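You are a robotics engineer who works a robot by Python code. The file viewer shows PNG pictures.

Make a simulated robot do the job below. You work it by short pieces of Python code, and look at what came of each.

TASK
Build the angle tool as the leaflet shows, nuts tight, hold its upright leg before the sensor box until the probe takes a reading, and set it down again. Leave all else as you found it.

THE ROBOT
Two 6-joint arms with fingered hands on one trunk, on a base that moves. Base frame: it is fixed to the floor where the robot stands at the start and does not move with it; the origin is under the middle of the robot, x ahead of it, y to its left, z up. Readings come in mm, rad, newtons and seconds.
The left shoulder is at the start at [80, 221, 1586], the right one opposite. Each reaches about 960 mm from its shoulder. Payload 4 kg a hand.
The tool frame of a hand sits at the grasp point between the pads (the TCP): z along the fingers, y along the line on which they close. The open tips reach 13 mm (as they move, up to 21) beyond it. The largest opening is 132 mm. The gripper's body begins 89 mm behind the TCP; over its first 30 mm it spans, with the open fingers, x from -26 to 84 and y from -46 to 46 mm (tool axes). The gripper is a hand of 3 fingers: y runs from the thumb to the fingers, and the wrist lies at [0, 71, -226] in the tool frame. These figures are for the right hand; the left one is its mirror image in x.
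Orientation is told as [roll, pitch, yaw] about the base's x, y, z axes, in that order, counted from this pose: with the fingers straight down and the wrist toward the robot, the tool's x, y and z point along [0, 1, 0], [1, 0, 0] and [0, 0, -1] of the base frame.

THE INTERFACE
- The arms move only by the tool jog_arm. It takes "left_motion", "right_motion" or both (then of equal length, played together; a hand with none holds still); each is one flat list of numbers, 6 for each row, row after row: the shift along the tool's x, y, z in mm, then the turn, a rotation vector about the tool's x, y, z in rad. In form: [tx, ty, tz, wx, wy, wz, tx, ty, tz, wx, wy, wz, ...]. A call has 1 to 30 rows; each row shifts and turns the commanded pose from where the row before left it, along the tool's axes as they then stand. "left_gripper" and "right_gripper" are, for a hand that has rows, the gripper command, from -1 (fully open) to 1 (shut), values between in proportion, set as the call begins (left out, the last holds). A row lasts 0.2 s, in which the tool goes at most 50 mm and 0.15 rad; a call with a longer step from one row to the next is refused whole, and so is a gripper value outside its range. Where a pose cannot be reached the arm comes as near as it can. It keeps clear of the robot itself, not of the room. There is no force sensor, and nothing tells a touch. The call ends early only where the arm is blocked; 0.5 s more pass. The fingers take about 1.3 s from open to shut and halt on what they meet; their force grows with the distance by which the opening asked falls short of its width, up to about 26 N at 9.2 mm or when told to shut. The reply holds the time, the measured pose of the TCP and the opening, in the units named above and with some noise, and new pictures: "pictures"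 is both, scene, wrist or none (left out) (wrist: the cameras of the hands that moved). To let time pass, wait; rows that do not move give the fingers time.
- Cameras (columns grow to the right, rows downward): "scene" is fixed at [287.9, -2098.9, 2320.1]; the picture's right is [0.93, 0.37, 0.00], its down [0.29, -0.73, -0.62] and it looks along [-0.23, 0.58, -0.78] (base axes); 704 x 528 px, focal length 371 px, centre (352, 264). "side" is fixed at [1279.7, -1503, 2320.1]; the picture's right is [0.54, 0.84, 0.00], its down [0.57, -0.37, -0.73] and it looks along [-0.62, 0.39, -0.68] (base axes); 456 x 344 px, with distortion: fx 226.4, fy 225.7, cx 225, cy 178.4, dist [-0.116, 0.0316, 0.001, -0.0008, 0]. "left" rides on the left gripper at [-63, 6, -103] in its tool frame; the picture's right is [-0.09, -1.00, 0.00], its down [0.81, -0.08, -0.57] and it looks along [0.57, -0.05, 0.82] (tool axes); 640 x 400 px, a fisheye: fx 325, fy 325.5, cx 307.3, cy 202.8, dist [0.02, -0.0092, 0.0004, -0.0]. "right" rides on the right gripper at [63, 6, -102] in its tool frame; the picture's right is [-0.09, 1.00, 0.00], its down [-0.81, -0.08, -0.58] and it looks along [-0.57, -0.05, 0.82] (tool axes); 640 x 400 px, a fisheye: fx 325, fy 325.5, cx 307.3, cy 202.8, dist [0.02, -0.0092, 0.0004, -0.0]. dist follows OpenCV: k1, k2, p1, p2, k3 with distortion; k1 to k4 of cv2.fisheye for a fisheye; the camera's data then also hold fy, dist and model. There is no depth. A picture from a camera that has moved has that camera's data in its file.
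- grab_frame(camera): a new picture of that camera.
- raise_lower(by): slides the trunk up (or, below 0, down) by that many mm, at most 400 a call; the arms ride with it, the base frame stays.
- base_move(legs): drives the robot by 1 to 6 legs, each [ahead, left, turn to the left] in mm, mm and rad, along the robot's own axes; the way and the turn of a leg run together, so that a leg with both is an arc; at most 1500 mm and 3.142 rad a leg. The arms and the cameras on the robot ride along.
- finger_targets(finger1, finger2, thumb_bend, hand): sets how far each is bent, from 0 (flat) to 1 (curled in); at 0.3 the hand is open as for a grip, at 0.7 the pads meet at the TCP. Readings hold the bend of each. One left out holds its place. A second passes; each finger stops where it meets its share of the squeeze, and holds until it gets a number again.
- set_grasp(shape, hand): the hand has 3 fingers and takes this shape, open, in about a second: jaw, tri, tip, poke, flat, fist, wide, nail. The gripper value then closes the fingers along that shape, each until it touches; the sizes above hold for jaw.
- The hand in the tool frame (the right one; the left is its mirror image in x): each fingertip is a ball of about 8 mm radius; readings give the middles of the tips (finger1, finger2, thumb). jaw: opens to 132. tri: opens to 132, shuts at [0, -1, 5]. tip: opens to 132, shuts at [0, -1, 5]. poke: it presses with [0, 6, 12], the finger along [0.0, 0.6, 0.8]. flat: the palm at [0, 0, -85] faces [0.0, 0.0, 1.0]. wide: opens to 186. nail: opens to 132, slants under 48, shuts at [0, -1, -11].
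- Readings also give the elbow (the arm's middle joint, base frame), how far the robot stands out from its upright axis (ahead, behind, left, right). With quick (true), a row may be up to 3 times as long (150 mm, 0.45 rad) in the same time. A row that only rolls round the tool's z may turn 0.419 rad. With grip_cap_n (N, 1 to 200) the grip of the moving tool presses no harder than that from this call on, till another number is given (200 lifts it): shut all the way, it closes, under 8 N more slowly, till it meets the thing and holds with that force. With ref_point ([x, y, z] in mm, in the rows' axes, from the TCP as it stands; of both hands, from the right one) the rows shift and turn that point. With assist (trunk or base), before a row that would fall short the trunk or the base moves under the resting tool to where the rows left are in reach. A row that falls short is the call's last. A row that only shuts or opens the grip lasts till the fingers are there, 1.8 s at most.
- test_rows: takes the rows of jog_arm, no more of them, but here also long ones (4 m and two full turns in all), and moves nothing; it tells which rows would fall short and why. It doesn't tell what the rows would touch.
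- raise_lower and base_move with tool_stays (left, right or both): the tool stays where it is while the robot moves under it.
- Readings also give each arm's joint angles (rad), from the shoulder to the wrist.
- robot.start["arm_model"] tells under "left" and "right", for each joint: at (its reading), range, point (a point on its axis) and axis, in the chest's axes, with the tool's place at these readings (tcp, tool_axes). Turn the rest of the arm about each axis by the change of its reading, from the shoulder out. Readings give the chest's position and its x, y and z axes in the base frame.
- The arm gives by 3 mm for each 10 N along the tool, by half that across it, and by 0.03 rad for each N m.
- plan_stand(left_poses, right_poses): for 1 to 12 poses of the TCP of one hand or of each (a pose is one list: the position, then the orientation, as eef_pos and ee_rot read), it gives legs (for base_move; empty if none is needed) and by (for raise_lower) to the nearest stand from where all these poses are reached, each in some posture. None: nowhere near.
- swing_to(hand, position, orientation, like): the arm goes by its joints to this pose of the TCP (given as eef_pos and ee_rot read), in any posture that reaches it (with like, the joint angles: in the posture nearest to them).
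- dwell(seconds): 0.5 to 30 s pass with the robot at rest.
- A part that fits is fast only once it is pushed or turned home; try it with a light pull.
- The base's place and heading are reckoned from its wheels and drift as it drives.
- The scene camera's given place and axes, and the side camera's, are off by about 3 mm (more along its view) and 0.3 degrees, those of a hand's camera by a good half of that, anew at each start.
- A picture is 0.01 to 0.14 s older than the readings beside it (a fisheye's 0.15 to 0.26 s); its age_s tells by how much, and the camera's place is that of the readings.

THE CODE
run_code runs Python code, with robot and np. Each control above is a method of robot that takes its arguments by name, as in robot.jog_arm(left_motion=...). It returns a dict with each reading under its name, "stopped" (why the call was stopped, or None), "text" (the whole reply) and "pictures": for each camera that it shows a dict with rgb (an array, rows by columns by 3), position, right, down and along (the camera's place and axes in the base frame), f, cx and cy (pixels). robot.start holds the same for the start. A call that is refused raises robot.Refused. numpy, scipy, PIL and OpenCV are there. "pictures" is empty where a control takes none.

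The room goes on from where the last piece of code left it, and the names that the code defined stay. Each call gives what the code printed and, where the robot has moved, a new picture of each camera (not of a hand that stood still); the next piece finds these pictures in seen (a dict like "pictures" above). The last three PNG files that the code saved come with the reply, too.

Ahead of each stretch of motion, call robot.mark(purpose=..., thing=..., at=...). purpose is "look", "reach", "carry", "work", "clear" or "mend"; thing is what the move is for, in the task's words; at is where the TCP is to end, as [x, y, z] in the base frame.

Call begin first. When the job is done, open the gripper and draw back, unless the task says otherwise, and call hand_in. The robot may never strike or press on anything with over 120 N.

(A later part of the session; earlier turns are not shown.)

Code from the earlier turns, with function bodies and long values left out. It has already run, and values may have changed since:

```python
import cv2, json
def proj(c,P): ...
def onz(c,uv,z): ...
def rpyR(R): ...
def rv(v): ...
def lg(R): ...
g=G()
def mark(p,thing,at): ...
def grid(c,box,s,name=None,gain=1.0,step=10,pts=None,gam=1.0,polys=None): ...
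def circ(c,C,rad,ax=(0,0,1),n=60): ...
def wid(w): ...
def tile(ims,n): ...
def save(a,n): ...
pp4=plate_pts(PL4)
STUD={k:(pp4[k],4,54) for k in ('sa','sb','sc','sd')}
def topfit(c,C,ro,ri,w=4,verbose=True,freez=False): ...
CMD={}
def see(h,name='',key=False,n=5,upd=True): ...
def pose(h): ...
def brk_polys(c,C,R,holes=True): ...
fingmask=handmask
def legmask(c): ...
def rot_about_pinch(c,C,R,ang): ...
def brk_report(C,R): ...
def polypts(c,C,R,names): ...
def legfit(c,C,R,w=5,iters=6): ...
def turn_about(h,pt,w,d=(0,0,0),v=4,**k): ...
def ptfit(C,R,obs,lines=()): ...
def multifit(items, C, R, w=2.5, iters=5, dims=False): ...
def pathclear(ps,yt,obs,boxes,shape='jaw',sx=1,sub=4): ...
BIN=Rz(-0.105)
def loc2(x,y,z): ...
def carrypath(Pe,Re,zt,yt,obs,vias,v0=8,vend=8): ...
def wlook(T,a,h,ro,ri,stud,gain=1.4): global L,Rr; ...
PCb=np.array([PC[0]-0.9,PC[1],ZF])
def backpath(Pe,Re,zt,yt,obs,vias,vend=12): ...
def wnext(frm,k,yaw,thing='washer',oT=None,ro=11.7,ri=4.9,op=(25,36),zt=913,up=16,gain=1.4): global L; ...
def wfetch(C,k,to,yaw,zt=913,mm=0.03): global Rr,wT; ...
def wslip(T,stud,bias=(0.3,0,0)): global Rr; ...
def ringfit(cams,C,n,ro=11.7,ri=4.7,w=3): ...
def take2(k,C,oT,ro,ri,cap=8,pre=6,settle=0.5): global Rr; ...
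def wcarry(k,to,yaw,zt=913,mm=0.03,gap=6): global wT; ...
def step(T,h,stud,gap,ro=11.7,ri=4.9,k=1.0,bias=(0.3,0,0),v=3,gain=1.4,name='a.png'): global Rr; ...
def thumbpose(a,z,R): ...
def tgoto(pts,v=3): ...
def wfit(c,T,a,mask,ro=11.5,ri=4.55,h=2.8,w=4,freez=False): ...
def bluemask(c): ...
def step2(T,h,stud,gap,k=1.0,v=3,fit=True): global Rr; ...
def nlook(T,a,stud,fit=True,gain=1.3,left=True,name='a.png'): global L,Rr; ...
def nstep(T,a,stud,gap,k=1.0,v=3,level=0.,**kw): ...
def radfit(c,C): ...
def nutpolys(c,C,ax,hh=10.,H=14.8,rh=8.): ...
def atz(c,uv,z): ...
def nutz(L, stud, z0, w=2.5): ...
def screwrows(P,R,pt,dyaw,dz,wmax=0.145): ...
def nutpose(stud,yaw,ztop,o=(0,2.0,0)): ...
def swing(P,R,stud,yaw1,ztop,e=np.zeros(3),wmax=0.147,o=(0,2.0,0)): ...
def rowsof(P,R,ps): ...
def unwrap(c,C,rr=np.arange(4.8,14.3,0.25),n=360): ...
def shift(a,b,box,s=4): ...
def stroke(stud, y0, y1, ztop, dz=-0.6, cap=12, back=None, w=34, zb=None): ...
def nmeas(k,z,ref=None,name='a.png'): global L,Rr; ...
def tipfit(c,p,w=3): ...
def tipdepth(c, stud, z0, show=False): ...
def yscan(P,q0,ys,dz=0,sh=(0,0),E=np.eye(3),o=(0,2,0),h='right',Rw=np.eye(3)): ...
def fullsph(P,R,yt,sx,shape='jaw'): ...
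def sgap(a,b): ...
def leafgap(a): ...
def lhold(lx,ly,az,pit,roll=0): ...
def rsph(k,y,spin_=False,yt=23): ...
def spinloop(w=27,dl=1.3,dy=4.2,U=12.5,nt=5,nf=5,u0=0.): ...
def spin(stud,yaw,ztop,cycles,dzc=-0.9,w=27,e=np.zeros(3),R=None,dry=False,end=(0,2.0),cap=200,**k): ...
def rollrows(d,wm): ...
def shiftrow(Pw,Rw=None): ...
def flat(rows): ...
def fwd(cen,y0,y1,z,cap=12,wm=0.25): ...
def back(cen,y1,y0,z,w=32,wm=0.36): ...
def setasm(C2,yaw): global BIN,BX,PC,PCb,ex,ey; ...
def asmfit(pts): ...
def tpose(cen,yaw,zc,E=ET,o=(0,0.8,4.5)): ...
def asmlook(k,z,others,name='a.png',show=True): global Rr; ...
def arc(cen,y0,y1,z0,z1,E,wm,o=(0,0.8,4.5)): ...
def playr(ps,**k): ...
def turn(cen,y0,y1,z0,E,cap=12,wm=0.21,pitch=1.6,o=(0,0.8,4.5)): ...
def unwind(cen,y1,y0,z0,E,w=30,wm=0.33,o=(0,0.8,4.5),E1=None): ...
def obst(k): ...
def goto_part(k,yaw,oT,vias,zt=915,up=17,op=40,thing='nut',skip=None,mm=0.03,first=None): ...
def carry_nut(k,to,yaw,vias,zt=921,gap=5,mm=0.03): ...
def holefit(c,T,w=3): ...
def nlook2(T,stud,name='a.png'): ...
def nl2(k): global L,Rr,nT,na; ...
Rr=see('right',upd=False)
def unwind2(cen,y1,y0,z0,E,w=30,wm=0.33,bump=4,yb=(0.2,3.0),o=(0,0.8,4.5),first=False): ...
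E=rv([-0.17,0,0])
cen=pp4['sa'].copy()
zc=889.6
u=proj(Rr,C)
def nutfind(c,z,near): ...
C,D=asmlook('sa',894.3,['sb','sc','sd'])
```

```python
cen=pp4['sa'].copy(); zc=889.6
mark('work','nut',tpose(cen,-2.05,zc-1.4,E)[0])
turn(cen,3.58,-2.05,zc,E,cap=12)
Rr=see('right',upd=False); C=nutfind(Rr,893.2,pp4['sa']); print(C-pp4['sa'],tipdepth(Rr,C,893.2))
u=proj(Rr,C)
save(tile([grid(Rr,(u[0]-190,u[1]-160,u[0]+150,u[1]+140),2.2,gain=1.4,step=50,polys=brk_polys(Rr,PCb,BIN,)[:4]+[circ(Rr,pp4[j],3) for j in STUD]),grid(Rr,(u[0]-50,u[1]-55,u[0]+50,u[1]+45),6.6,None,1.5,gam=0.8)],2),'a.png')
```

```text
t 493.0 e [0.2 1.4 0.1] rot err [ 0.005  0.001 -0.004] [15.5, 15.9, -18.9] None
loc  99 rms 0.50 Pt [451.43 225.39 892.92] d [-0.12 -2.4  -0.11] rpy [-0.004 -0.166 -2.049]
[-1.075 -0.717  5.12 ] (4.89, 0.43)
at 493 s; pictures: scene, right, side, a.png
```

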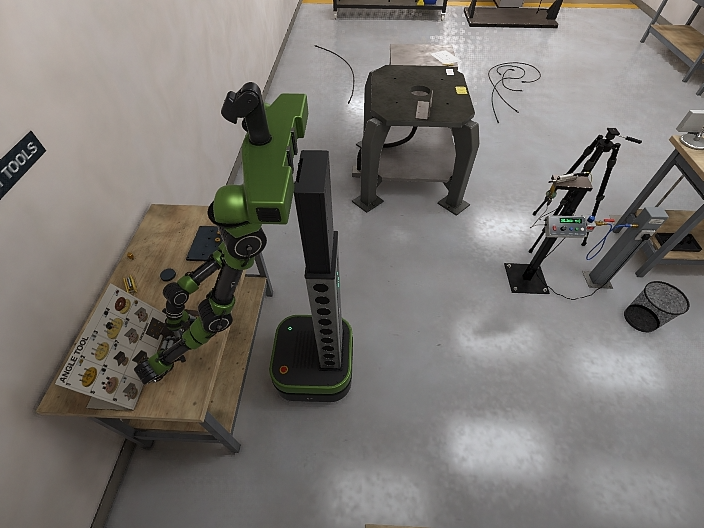

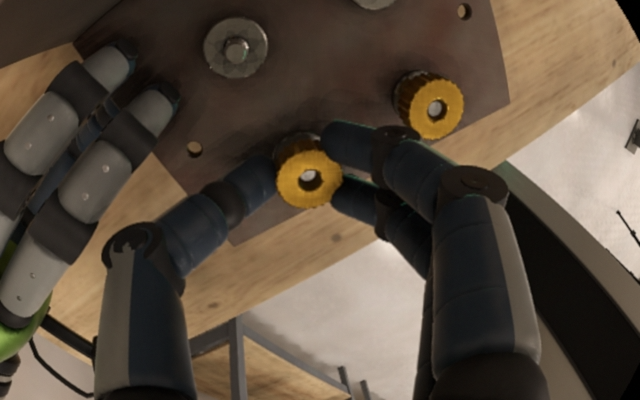

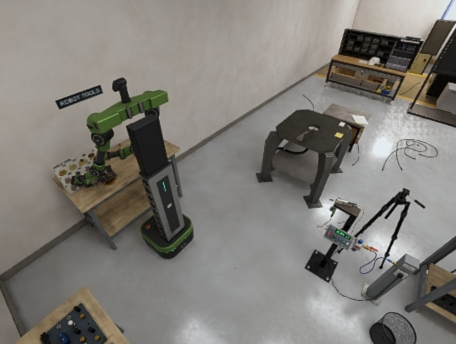

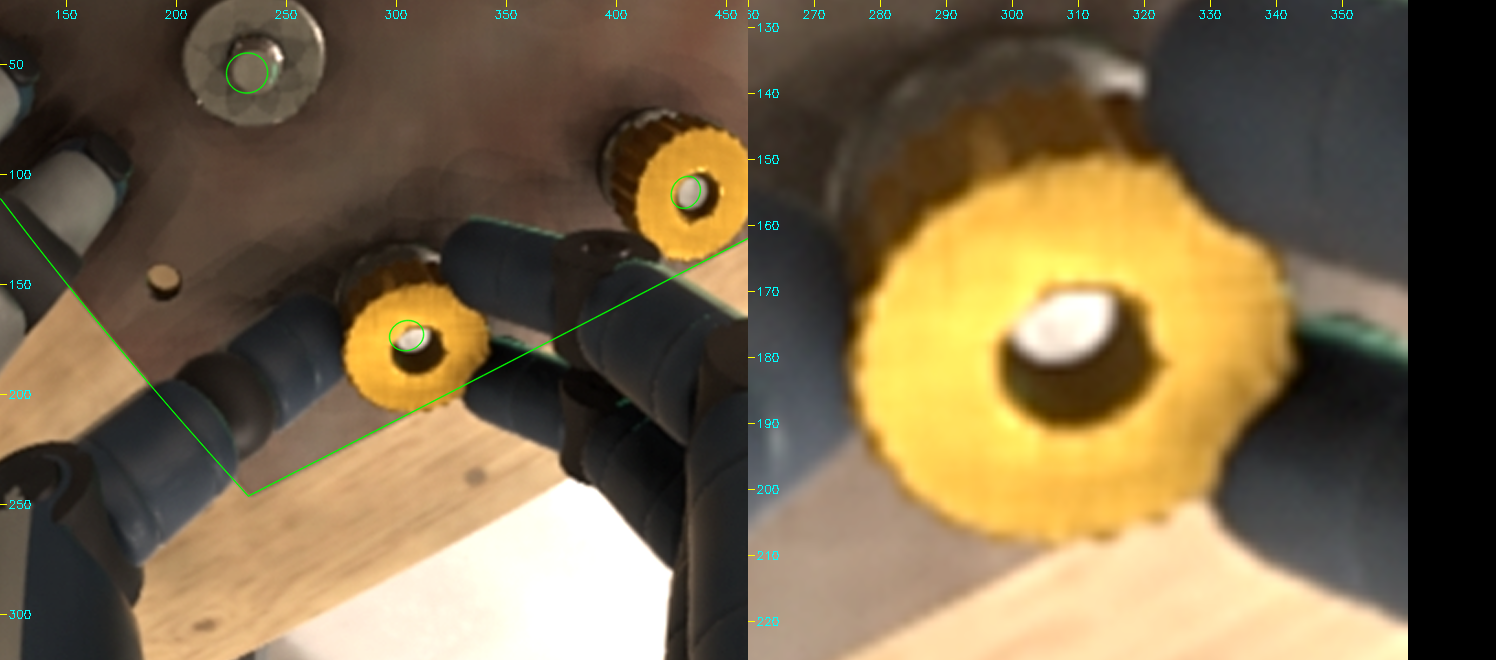

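```python
def dlook(k,z,name='a.png'):
    global Rr
    Rr=see('right',upd=False); C=nutfind(Rr,z,pp4[k]); D=tipdepth(Rr,C,z); print('nut-stud',(C-pp4[k]).round(1),'depth',D)
    u=proj(Rr,C)
    save(tile([grid(Rr,(u[0]-190,u[1]-160,u[0]+170,u[1]+140),2.2,gain=1.4,step=50,polys=brk_polys(Rr,PCb,BIN,)[:4]+[circ(Rr,pp4[j],3) for j in STUD]),grid(Rr,(u[0]-50,u[1]-55,u[0]+50,u[1]+45),6.6,None,1.5,gam=0.8)],2),name)
    return C,D[0]
D=4.89
for i in range(2):
    top=888.08+D; zc=max(top-4.6,885.8)
    mark('work','nut',tpose(cen,-2.05,zc-1.4,E)[0])
    unwind2(cen,-2.05,3.58,zc,E)
    C,_=asmlook('sa',top,['sb','sc','sd'],show=False)
    assert np.linalg.norm(pp4['sa']-cen)<3
    cen=0.5*(pp4['sa']+cen)
    turn(cen,3.58,-2.05,zc,E,cap=12,pitch=1.3)
    C,D2=dlook('sa',top-1.12,'ab'[i]+'.png')
    assert abs(D-D2-1.12)<0.5; D=D2
```

```text
t 498.3 e [-0.4 -1.1  0.5] rot err [ 0.002 -0.004  0.001] [22.7, 22.9, -23.8] None
loc  294 rms 0.36 Pt [453.03 224.41 893.04] d [ 1.98 -0.1  -0.98] rpy [ 0.001 -0.167 -2.709]
   err vs cmd [ 1.06 -0.6   0.07] [ 0.    -0.004 -0.006]
asm [473.69 194.28 -10.85] res [ 0.1 -0.2 -0.   0.1 -0.1  0.1]
moved [0.27 0.68] tool [-1.5  1.7  0.4] depth (5.57, 0.1) knurl -2.26 asm yaw -0.108 ['sa', 'sb', 'sd']
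  t 504.6 e [ 0.  -0.6  0.3] rot err [ 0.002  0.003 -0.001] [14.8, 16.1, -18.0] None
loc  81 rms 0.37 Pt [451.32 225.71 891.06] d [ 0.05  0.41 -1.3 ] rpy [-0.003 -0.168 -2.048]
nut-stud [-1.1 -0.8  3.8] depth (3.79, 0.43)
  t 509.9 e [-0.4 -0.8  0.7] rot err [-0.    -0.003  0.001] [23.0, 23.0, -24.2] None
loc  293 rms 0.39 Pt [453.03 225.04 892.54] d [ 1.56  0.13 -0.4 ] rpy [ 0.002 -0.169 -2.711]
   err vs cmd [ 0.86 -0.22  0.67] [-0.002 -0.002 -0.007]
asm [473.8  194.47 -10.63] res [ 0.2 -0.3 -0.1  0.1 -0.1  0.1]
moved [-0.12  0.39] tool [-1.1  1.8  1. ] depth (4.64, 0.14) knurl 1.43 asm yaw -0.106 ['sa', 'sb', 'sd']
  t 516.2 e [ 0.1 -1.1  0.5] rot err [-0.002 -0.001 -0.   ] [14.3, 16.0, -17.6] None
loc  83 rms 0.37 Pt [451.45 224.62 890.84] d [ 0.15 -1.01 -0.35] rpy [ 0.001 -0.17  -2.047]
nut-stud [-1.5 -1.4  2.7] depth (2.86, 0.45)
at 516 s; pictures: scene, side, a.png, b.png
```

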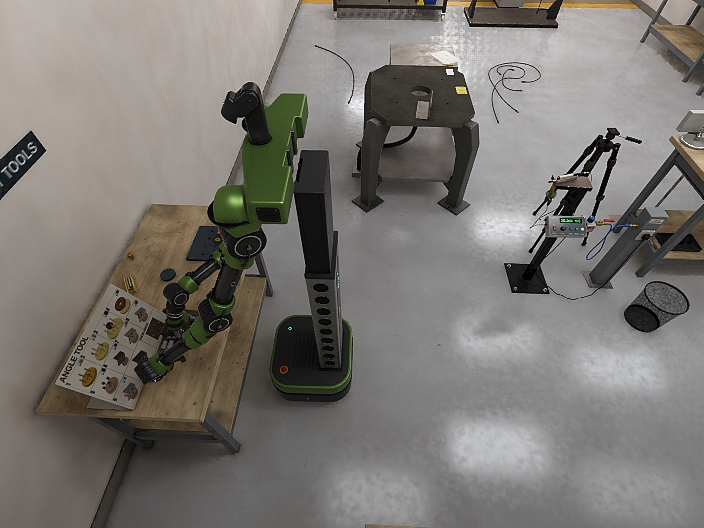

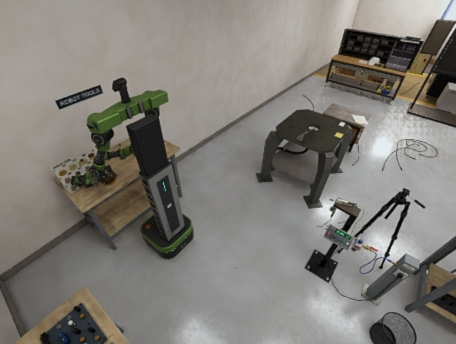

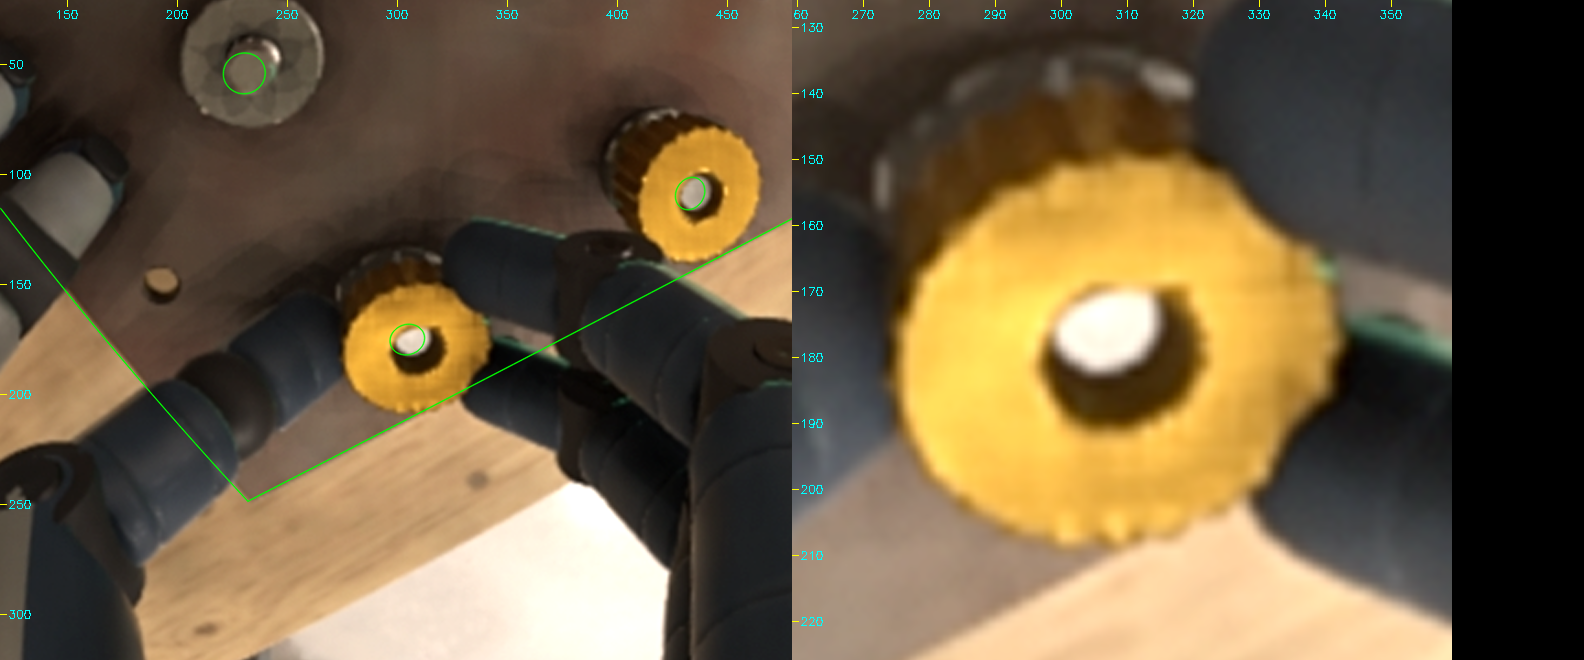

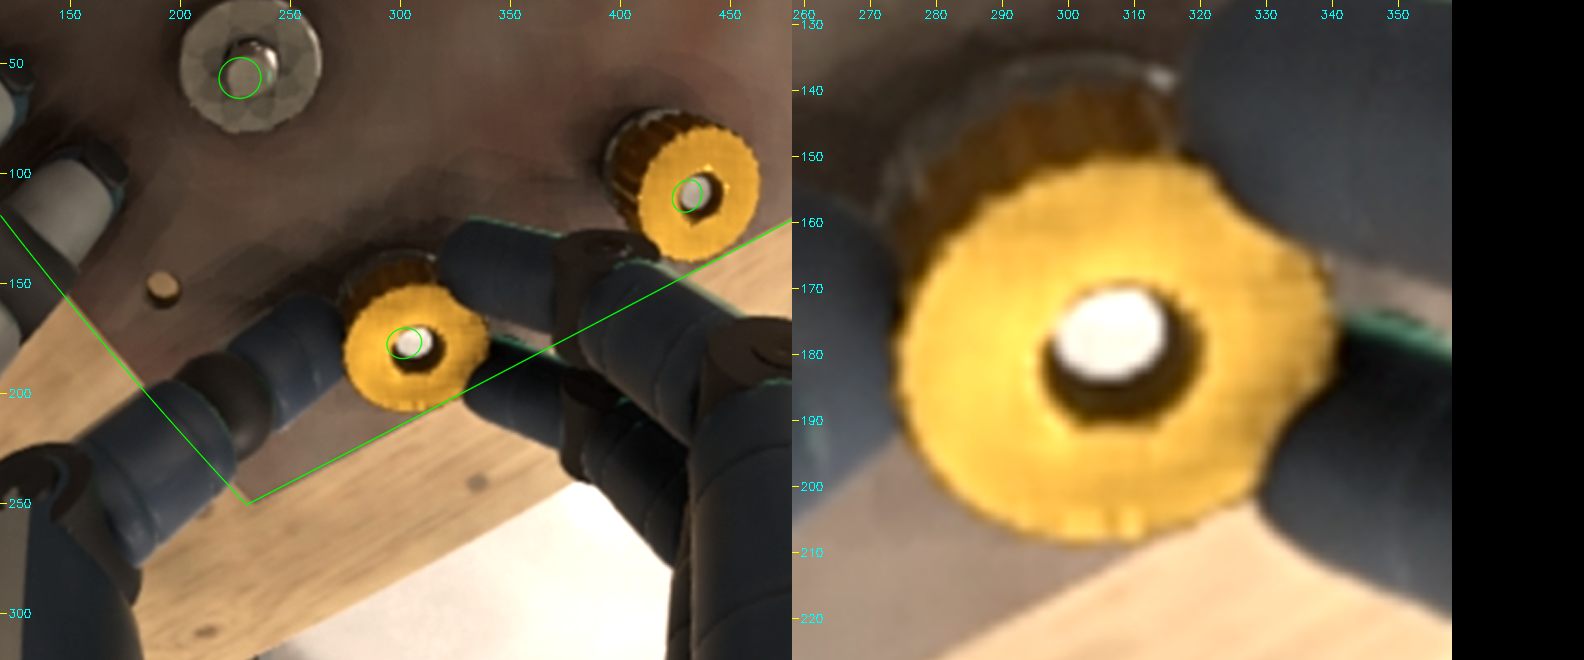

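```python
print('sd depth',tipdepth(Rr,topfit(Rr,np.r_[pp4['sd'][:2]+[-1,-1],890.1],12.6,4.3,w=5,verbose=False),890.1))
zc=886.2
mark('work','nut',tpose(cen,-0.3,zc-0.7,E)[0])
unwind2(cen,-2.05,3.58,zc,E)
C,_=asmlook('sa',890.9,['sb','sc','sd'],show=False)
assert np.linalg.norm(pp4['sa']-cen)<3
cen=0.5*(pp4['sa']+cen)
turn(cen,3.58,-0.3,zc,E,cap=12,pitch=1.0)
C,D=dlook('sa',890.2); g.U0=unwrap(Rr,C); g.Rr0=Rr
```

```text
sd depth (1.7, 0.4)
  t 521.4 e [-1.4  1.2  3.8] rot err [ 0.    -0.001 -0.004] [23.1, 22.3, -24.0] None
loc  284 rms 0.28 Pt [451.6  226.11 892.87] d [ 1.19 -1.45 -2.46] rpy [ 0.001 -0.168 -2.71 ]
   err vs cmd [-0.69  0.66  2.07] [-0.    -0.002 -0.006]
asm [473.93 193.95  -9.48] res [ 0.1 -0.3 -0.1  0.1 -0.1  0.2]
moved [-0.36 -0.51] tool [1.1 1.2 2.2] depth (3.65, 0.16) knurl -0.35 asm yaw -0.095 ['sa', 'sb', 'sd']
  t 526.1 e [-1.7  0.3  0.4] rot err [0.001 0.005 0.001] [15.6, 16.5, -17.0] None
loc  183 rms 0.51 Pt [448.63 223.56 890.22] d [ 1.24 -1.68 -0.1 ] rpy [-0.    -0.165 -0.291]
nut-stud [ 0.2 -1.4  2.1] depth (2.49, 0.27)
at 526 s; pictures: scene, right, side, a.png
```

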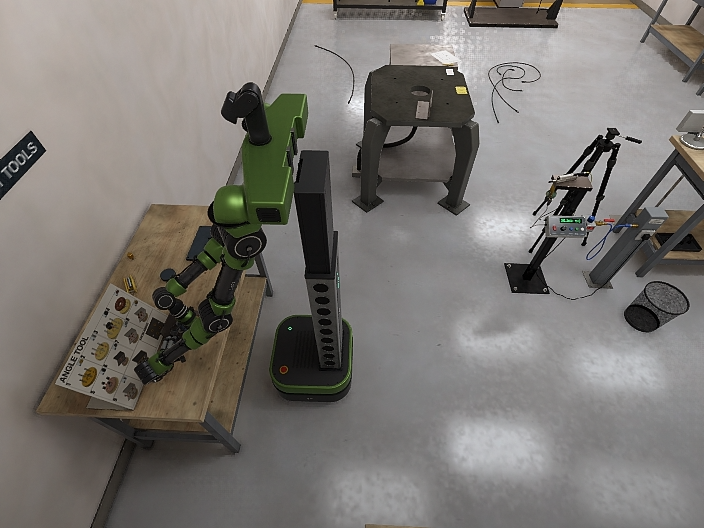

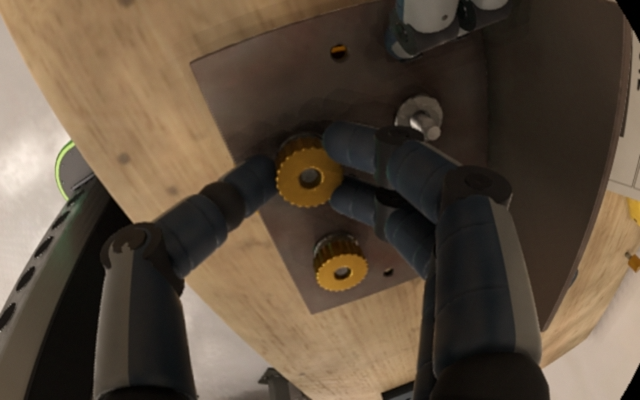

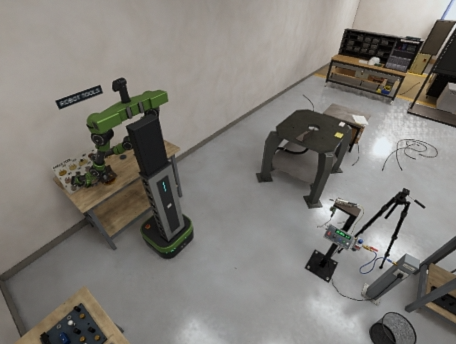

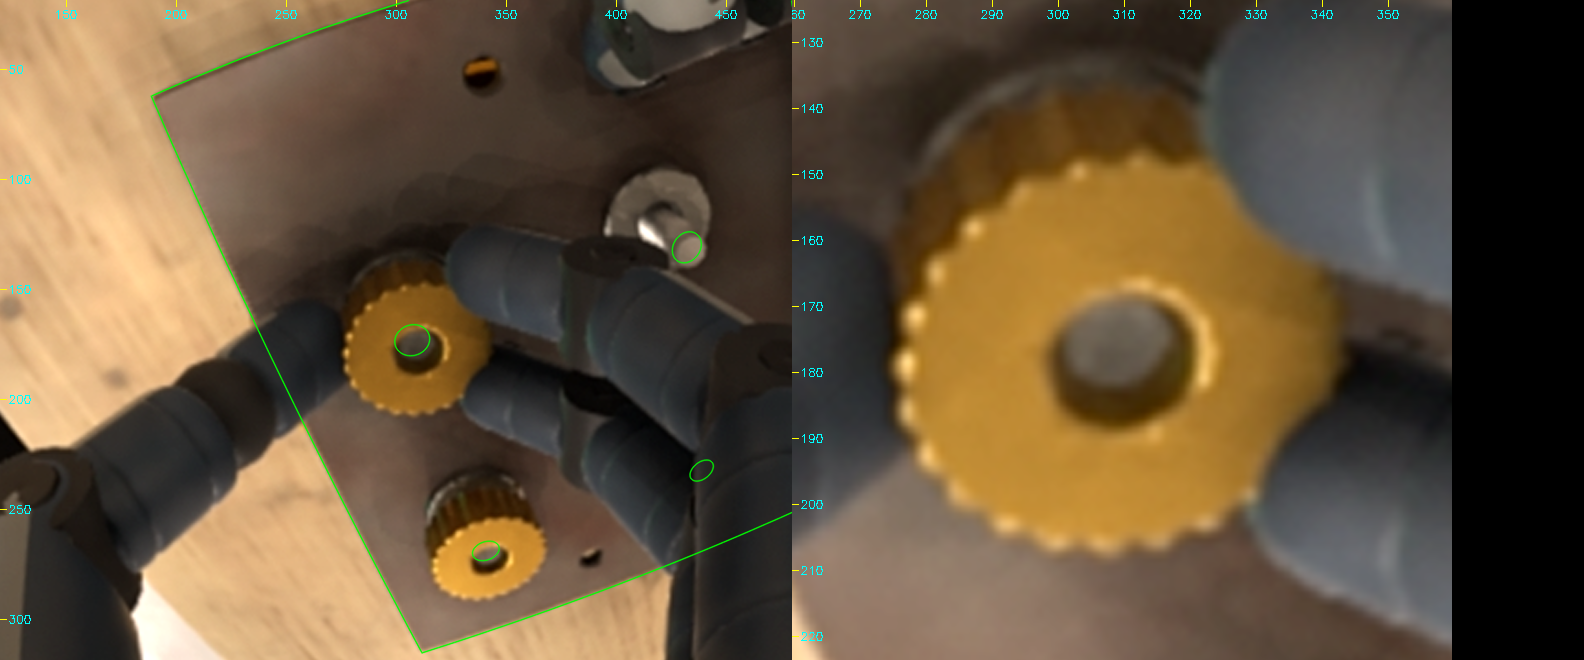

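```python
def knurl(c,C):
    U=unwrap(c,C); rr=np.arange(4.8,14.3,0.25); e=U[(rr>11.9)&(rr<13.2)][...,0].mean(0); n=len(e)
    a=np.arange(n)*2*np.pi/n; p=proj(c,C+12.6*np.c_[np.cos(a),np.sin(a),0*a]); m=~(fingmask(c,grow=2)[p[:,1].astype(int),p[:,0].astype(int)]>0)
    from scipy.ndimage import uniform_filter1d
    e=(e-uniform_filter1d(e,n//24,mode='wrap'))*m; f=(e*np.exp(-24j*a)).sum()
    return float(-np.angle(f)/24),float(abs(f)/max(m.sum(),1)),rpyR(c['Rt'])[2]
k0=knurl(Rr,C); print(k0); U0=unwrap(Rr,C)
mark('work','nut',tpose(cen,-0.95,zc-0.9,E)[0])
turn(cen,-0.3,-0.955,zc-0.6,E,cap=200,pitch=0.5,wm=0.14)
C,D=dlook('sa',890.1); k1=knurl(Rr,C); print(k1); U1=unwrap(Rr,C)
save(cv2.resize(np.vstack([U0,U1]).astype(np.uint8),None,fx=1400/U0.shape[1],fy=4,interpolation=cv2.INTER_CUBIC),'b.png')
```

```text
(0.05876610689463744, 6.952300707943225, np.float64(-0.2911951221858141))
  t 528.4 e [-0.3  0.6  0.1] rot err [0.003 0.003 0.   ] [14.9, 14.9, -17.0] None
loc  268 rms 0.33 Pt [448.87 225.01 890.34] d [-0.52 -1.91  0.18] rpy [-0.001 -0.165 -0.956]
nut-stud [-0.7 -1.3  2. ] depth (2.16, 0.34)
(-0.08695926907356928, 3.8912178395375934, np.float64(-0.9555862082391589))
at 528 s; pictures: scene, right, side, a.png, b.png
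```

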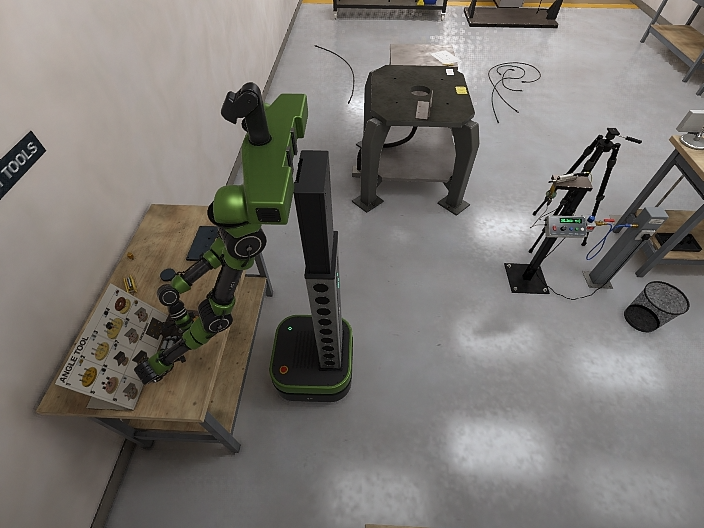

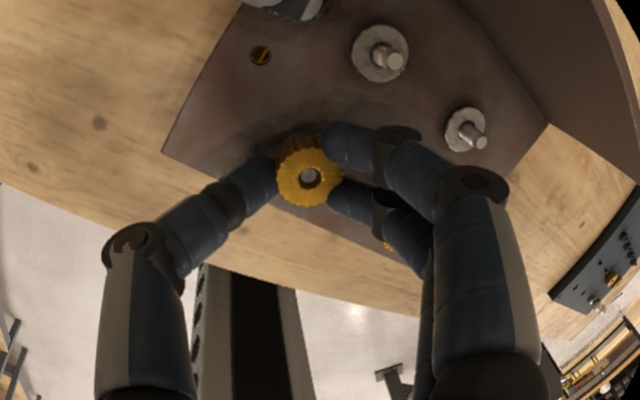

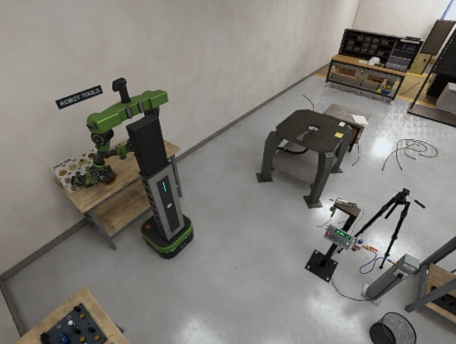

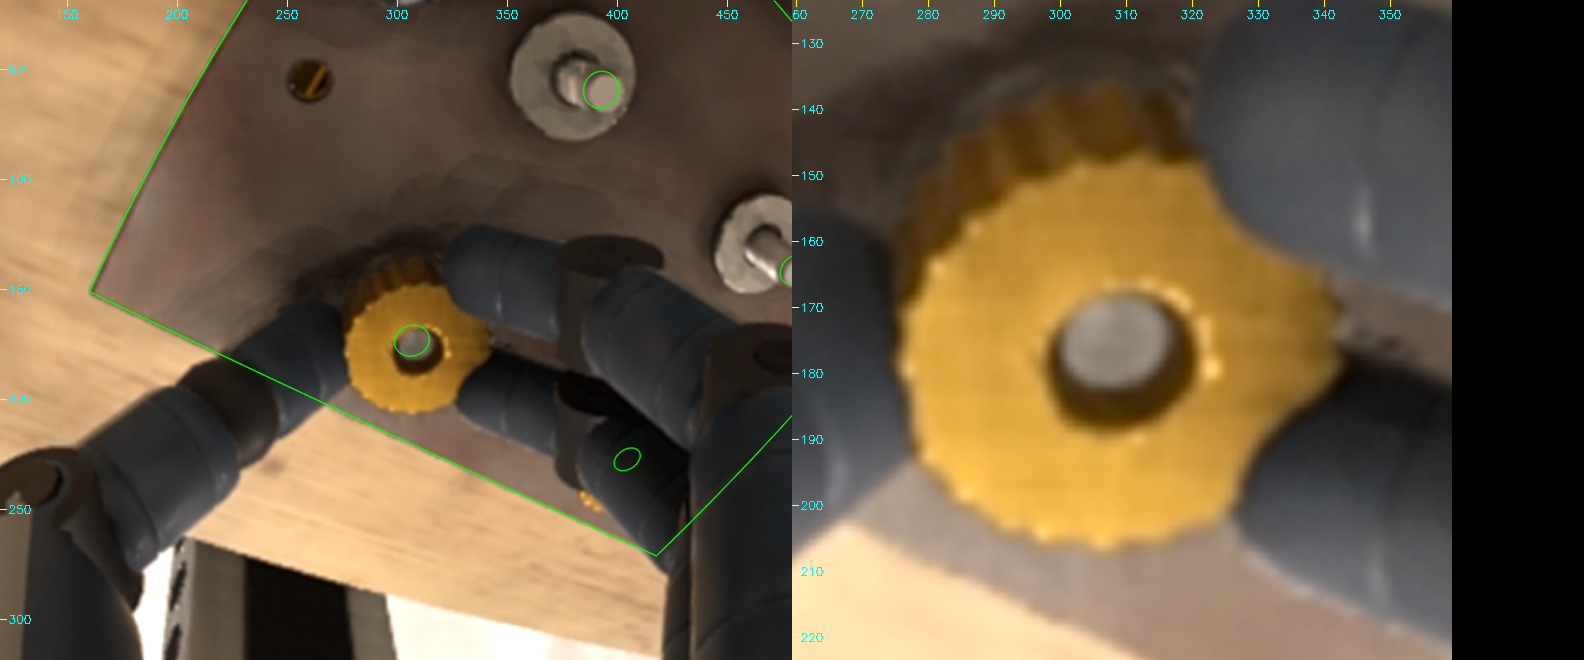

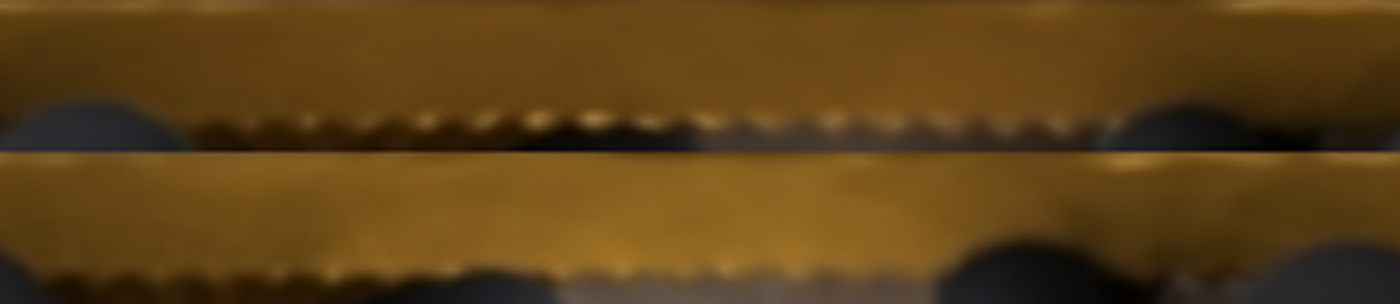

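```python
def tight(k,cen,y0,y1,zc,E,z=890.1,cap=200):
    global C,D
    C=nutfind(Rr,z,pp4[k]); k0=knurl(Rr,C); U0=unwrap(Rr,C)
    turn(cen,y0,y1,zc,E,cap=cap,pitch=0.5,wm=0.14)
    C,D=dlook(k,z); k1=knurl(Rr,C); U1=unwrap(Rr,C); T=2*np.pi/24; wr=lambda a:(a+T/2)%T-T/2
    dy=(k1[2]-k0[2]+np.pi)%(2*np.pi)-np.pi
    print('hand %.3f; teeth vs room %.3f; teeth vs hand %.3f'%(dy,wr(k1[0]-k0[0]),wr(k1[0]-k0[0]-dy)),'amp %.1f %.1f'%(k0[1],k1[1]))
    save(cv2.resize(np.vstack([U0,U1]).astype(np.uint8),None,fx=1400/U0.shape[1],fy=4,interpolation=cv2.INTER_CUBIC),'b.png')
mark('work','nut',tpose(cen,-1.61,zc-0.9,E)[0])
tight('sa',cen,-0.955,-1.61,zc-0.7,E)
```

```text
t 530.4 e [-0.8  0.6  0.3] rot err [ 0.001 -0.002 -0.002] [14.9, 14.9, -17.0] None
loc  145 rms 0.32 Pt [450.13 225.54 889.82] d [ 0.5  -1.21 -0.6 ] rpy [ 0.002 -0.168 -1.609]
nut-stud [-1.  -1.1  2. ] depth (1.97, 0.46)
hand -0.653; teeth vs room -0.101; teeth vs hand 0.029 amp 3.9 1.2
at 530 s; pictures: scene, right, side, a.png, b.png
```

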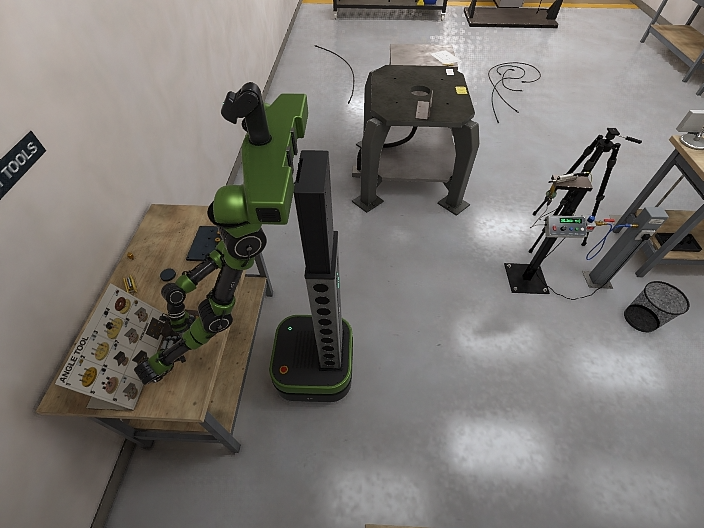

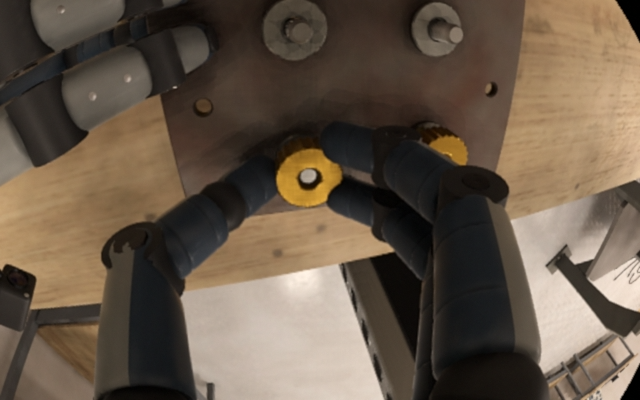

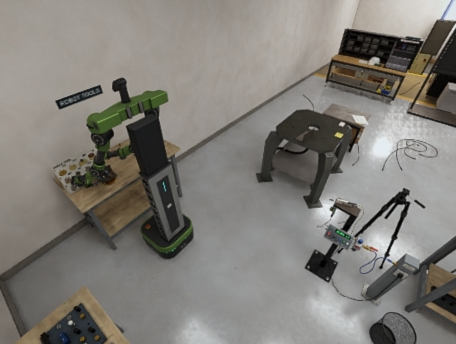

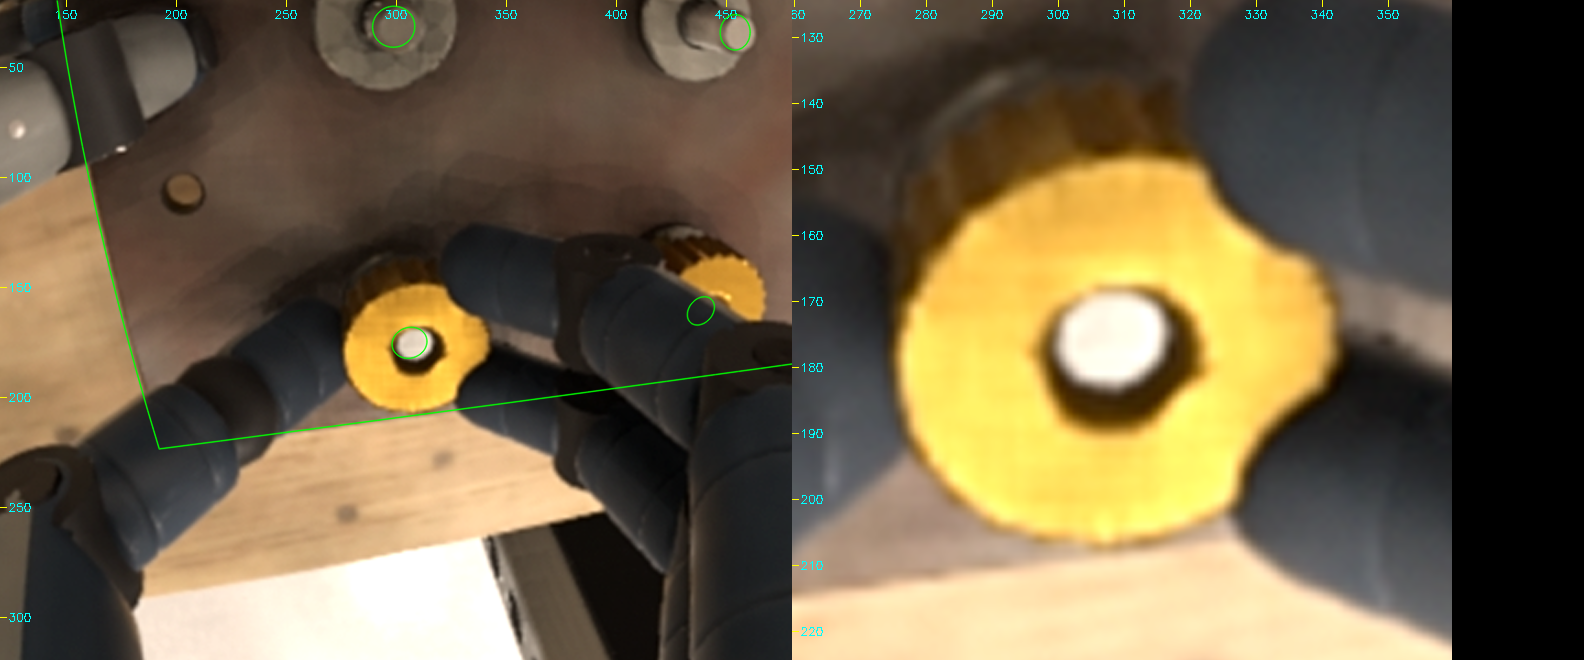

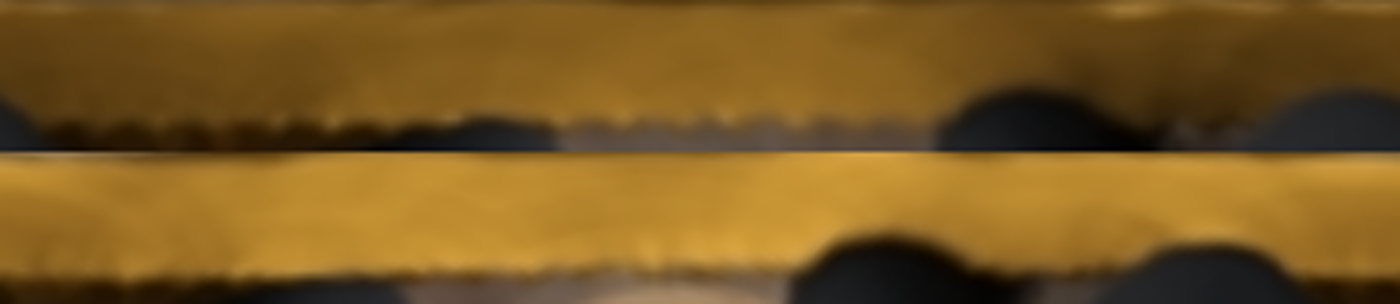

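```python
mark('work','nut',tpose(cen,-2.0,zc-0.9,E)[0])
tight('sa',cen,-1.61,-2.01,zc-0.8,E)
Cd=topfit(Rr,np.r_[pp4['sd'][:2]+[-1,-1],890.1],12.6,4.3,w=5,verbose=False); print('sd',Cd,tipdepth(Rr,Cd,890.1))
```

```text
t 532.0 e [-0.4 -0.   0.2] rot err [ 0.     0.004 -0.002] [14.3, 14.9, -17.0] None
loc  73 rms 0.53 Pt [451.05 225.15 889.89] d [ 0.68 -1.18 -0.01] rpy [-0.004 -0.169 -2.006]
nut-stud [-0.8 -1.1  2. ] depth (1.86, 0.44)
hand -0.397; teeth vs room 0.118; teeth vs hand -0.009 amp 1.2 1.3
sd [444.927 167.371 890.1  ] (1.72, 0.39)
at 532 s; pictures: scene, right, side, a.png, b.png
```

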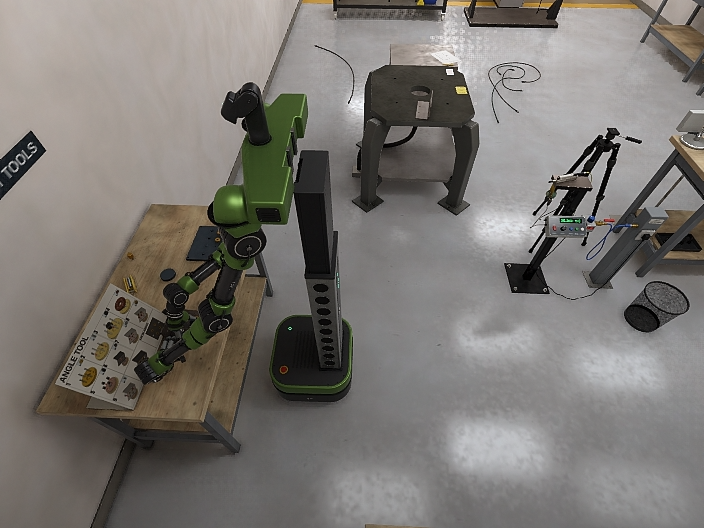

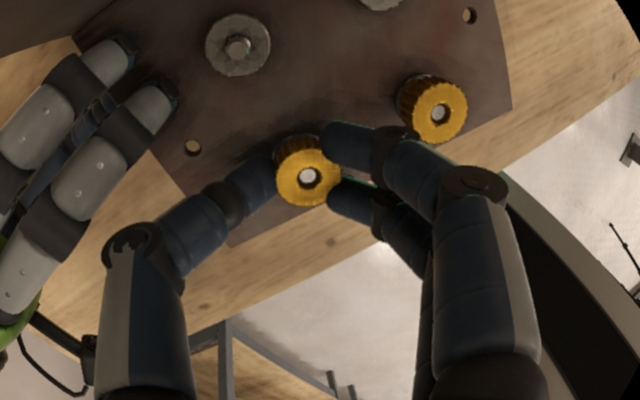

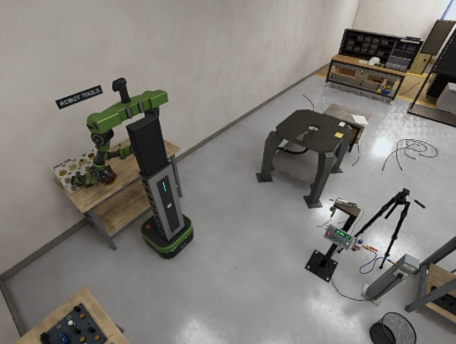

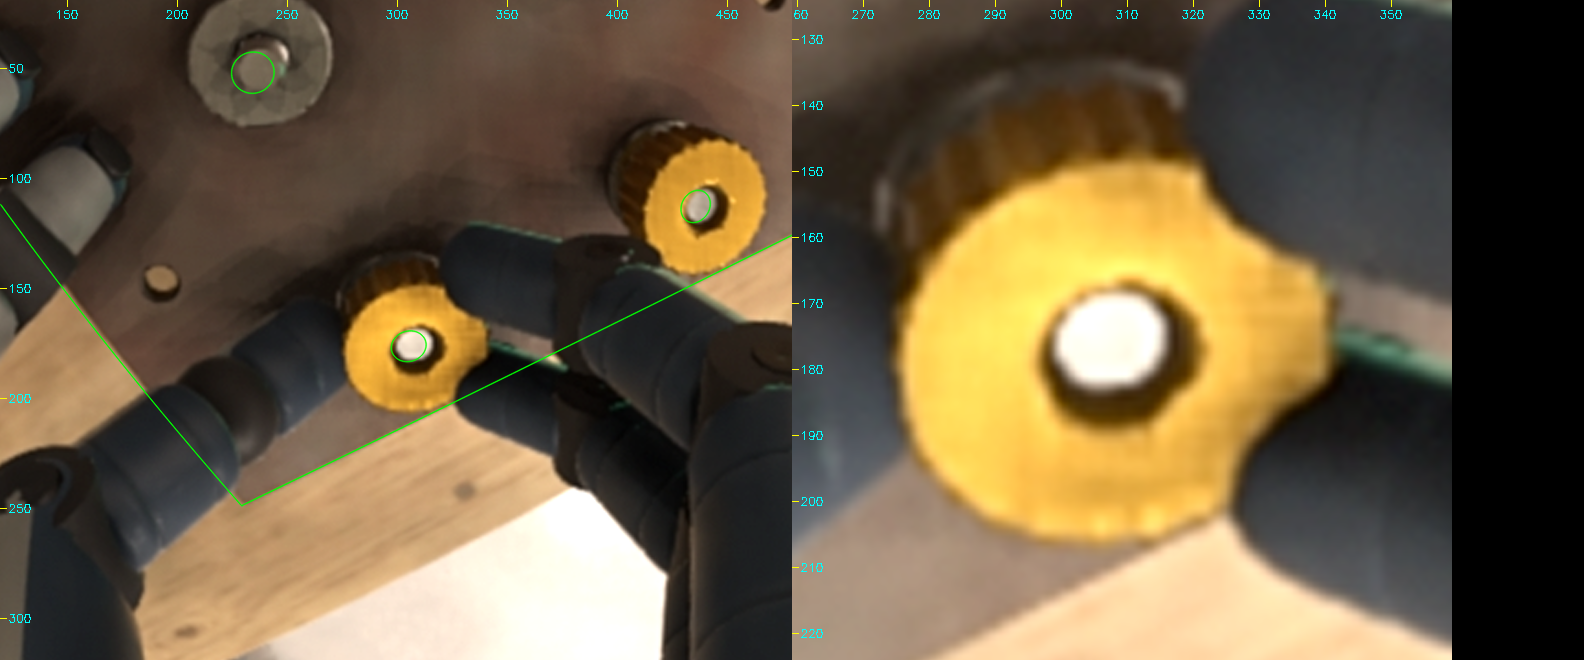

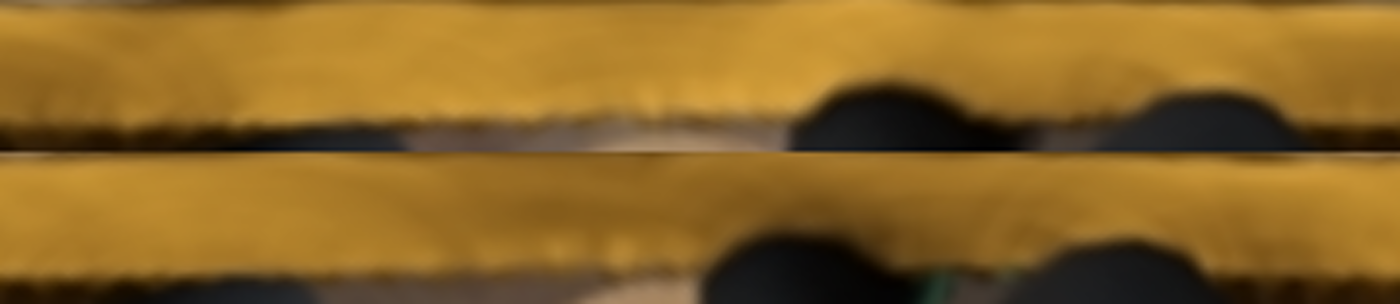

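```python
zc=886.0
mark('work','nut',tpose(cen,2.2,zc-0.3,E)[0])
unwind2(cen,-2.01,3.3,zc,E)
C,_=asmlook('sa',890.0,['sb','sc','sd'],show=False)
assert np.linalg.norm(pp4['sa']-cen)<3
cen=0.5*(pp4['sa']+cen)
tight('sa',cen,3.3,2.385,zc,E,z=889.9)
```

```text
t 537.1 e [-0.9 -0.9  1. ] rot err [0.002 0.003 0.006] [22.6, 22.9, -23.8] None
loc  279 rms 0.39 Pt [453.16 223.92 890.91] d [ 2.6  -0.2  -0.81] rpy [-0.001 -0.173 -2.986]
   err vs cmd [ 0.79 -0.82  0.31] [ 0.     0.003 -0.003]
asm [474.78 194.15  -8.74] res [ 0.  -0.1 -0.2 -0.1  0.2  0.2]
moved [0.62 0.1 ] tool [-0.7  1.5  1.2] depth (2.01, 0.23) knurl 2.21 asm yaw -0.087 ['sa', 'sb', 'sd']
  t 539.5 e [0.9 1.2 4.9] rot err [ 0.013 -0.005 -0.002] [13.4, 17.0, -15.7] None
loc  162 rms 0.30 Pt [453.84 228.02 897.91] d [ 1.23 -0.45 -0.43] rpy [-0.01  -0.174  2.383]
Traceback (most recent call last):
  File "code285", line 7, in <module>
    tight('sa',cen,3.3,2.385,zc,E,z=889.9)
    ~~~~~^^^^^^^^^^^^^^^^^^^^^^^^^^^^^^^^^
  File "code283", line 5, in tight
    C,D=dlook(k,z); k1=knurl(Rr,C); U1=unwrap(Rr,C); T=2*np.pi/24; wr=lambda a:(a+T/2)%T-T/2
        ~~~~~^^^^^
  File "code280", line 3, in dlook
    Rr=see('right',upd=False); C=nutfind(Rr,z,pp4[k]); D=tipdepth(Rr,C,z); print('nut-stud',(C-pp4[k]).round(1),'depth',D)
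                                 ~~~~~~~^^^^^^^^^^^^^
  File "code278", line 5, in nutfind
    m=(b&(im[...,0]>0.72*np.percentile(im[...,0][b],90))).astype(np.uint8)
                         ~~~~~~~~~~~~~^^^^^^^^^^^^^^^^^
IndexError: index -1 is out of bounds for axis 0 with size 0
at 543 s; pictures: scene, right, left, side
```

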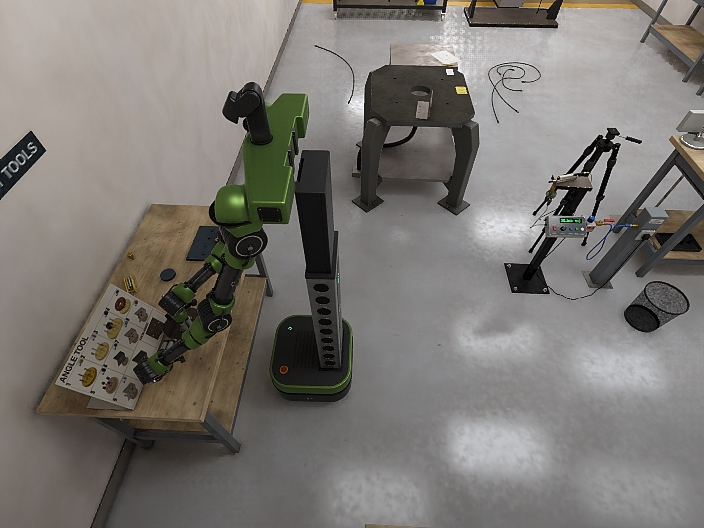

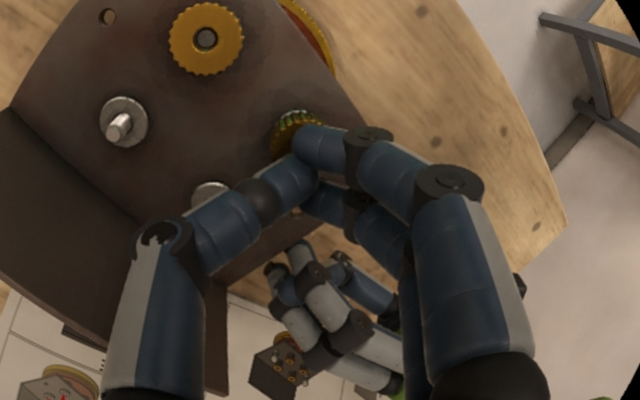

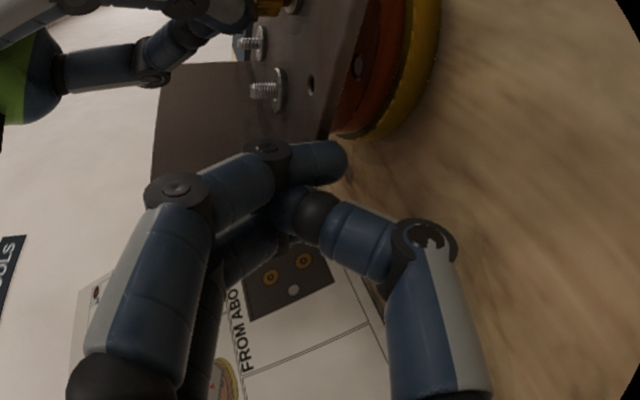

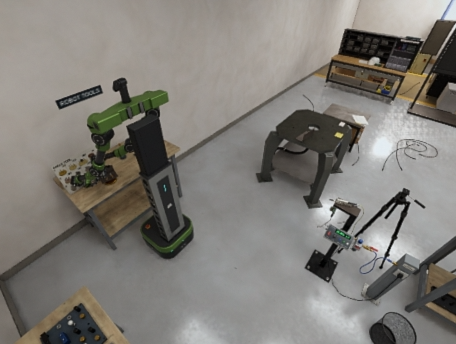

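```python
g.r0=g.r
f=robot.grab_frame(camera='right'); print({k:v for k,v in f.items() if k not in('pictures','text')})
Rr=see('right',upd=False); L=see('left',upd=False)
print(Rr['tips'],L['tips'])
save(grid(Rr,(0,0,640,400),2.2,None,1.5,gam=0.8,step=50,polys=brk_polys(Rr,PCb,BIN,)[:4]+[circ(Rr,pp4[j],3) for j in STUD]),'a.png')
save(grid(L,(120,0,480,330),3.2,None,1.6,gam=0.8,step=50,polys=brk_polys(L,PCb,BIN,)[:4]+[circ(L,pp4[j],3) for j in STUD]),'b.png')
```

```text
{'stopped': None, 'taken': ''}
loc  160 rms 0.30 Pt [455.78 224.24 902.28] d [ 2.04 -0.28  1.06] rpy [-0.003 -0.17   2.381]
loc  47 rms 0.57 Pt [516.77 264.99 874.54] d [-1.2   0.73  1.61] rpy [ 0.016 -1.272 -1.519]
[[ 12.5  13.4   3.9]
 [-11.5  17.    5.2]
 [  0.1 -15.7   2. ]] [[-12.7   5.8   3.9]
 [ 11.9   6.5   3.8]
 [  0.1  -9.6   2.9]]
at 543 s; pictures: a.png, b.png
```

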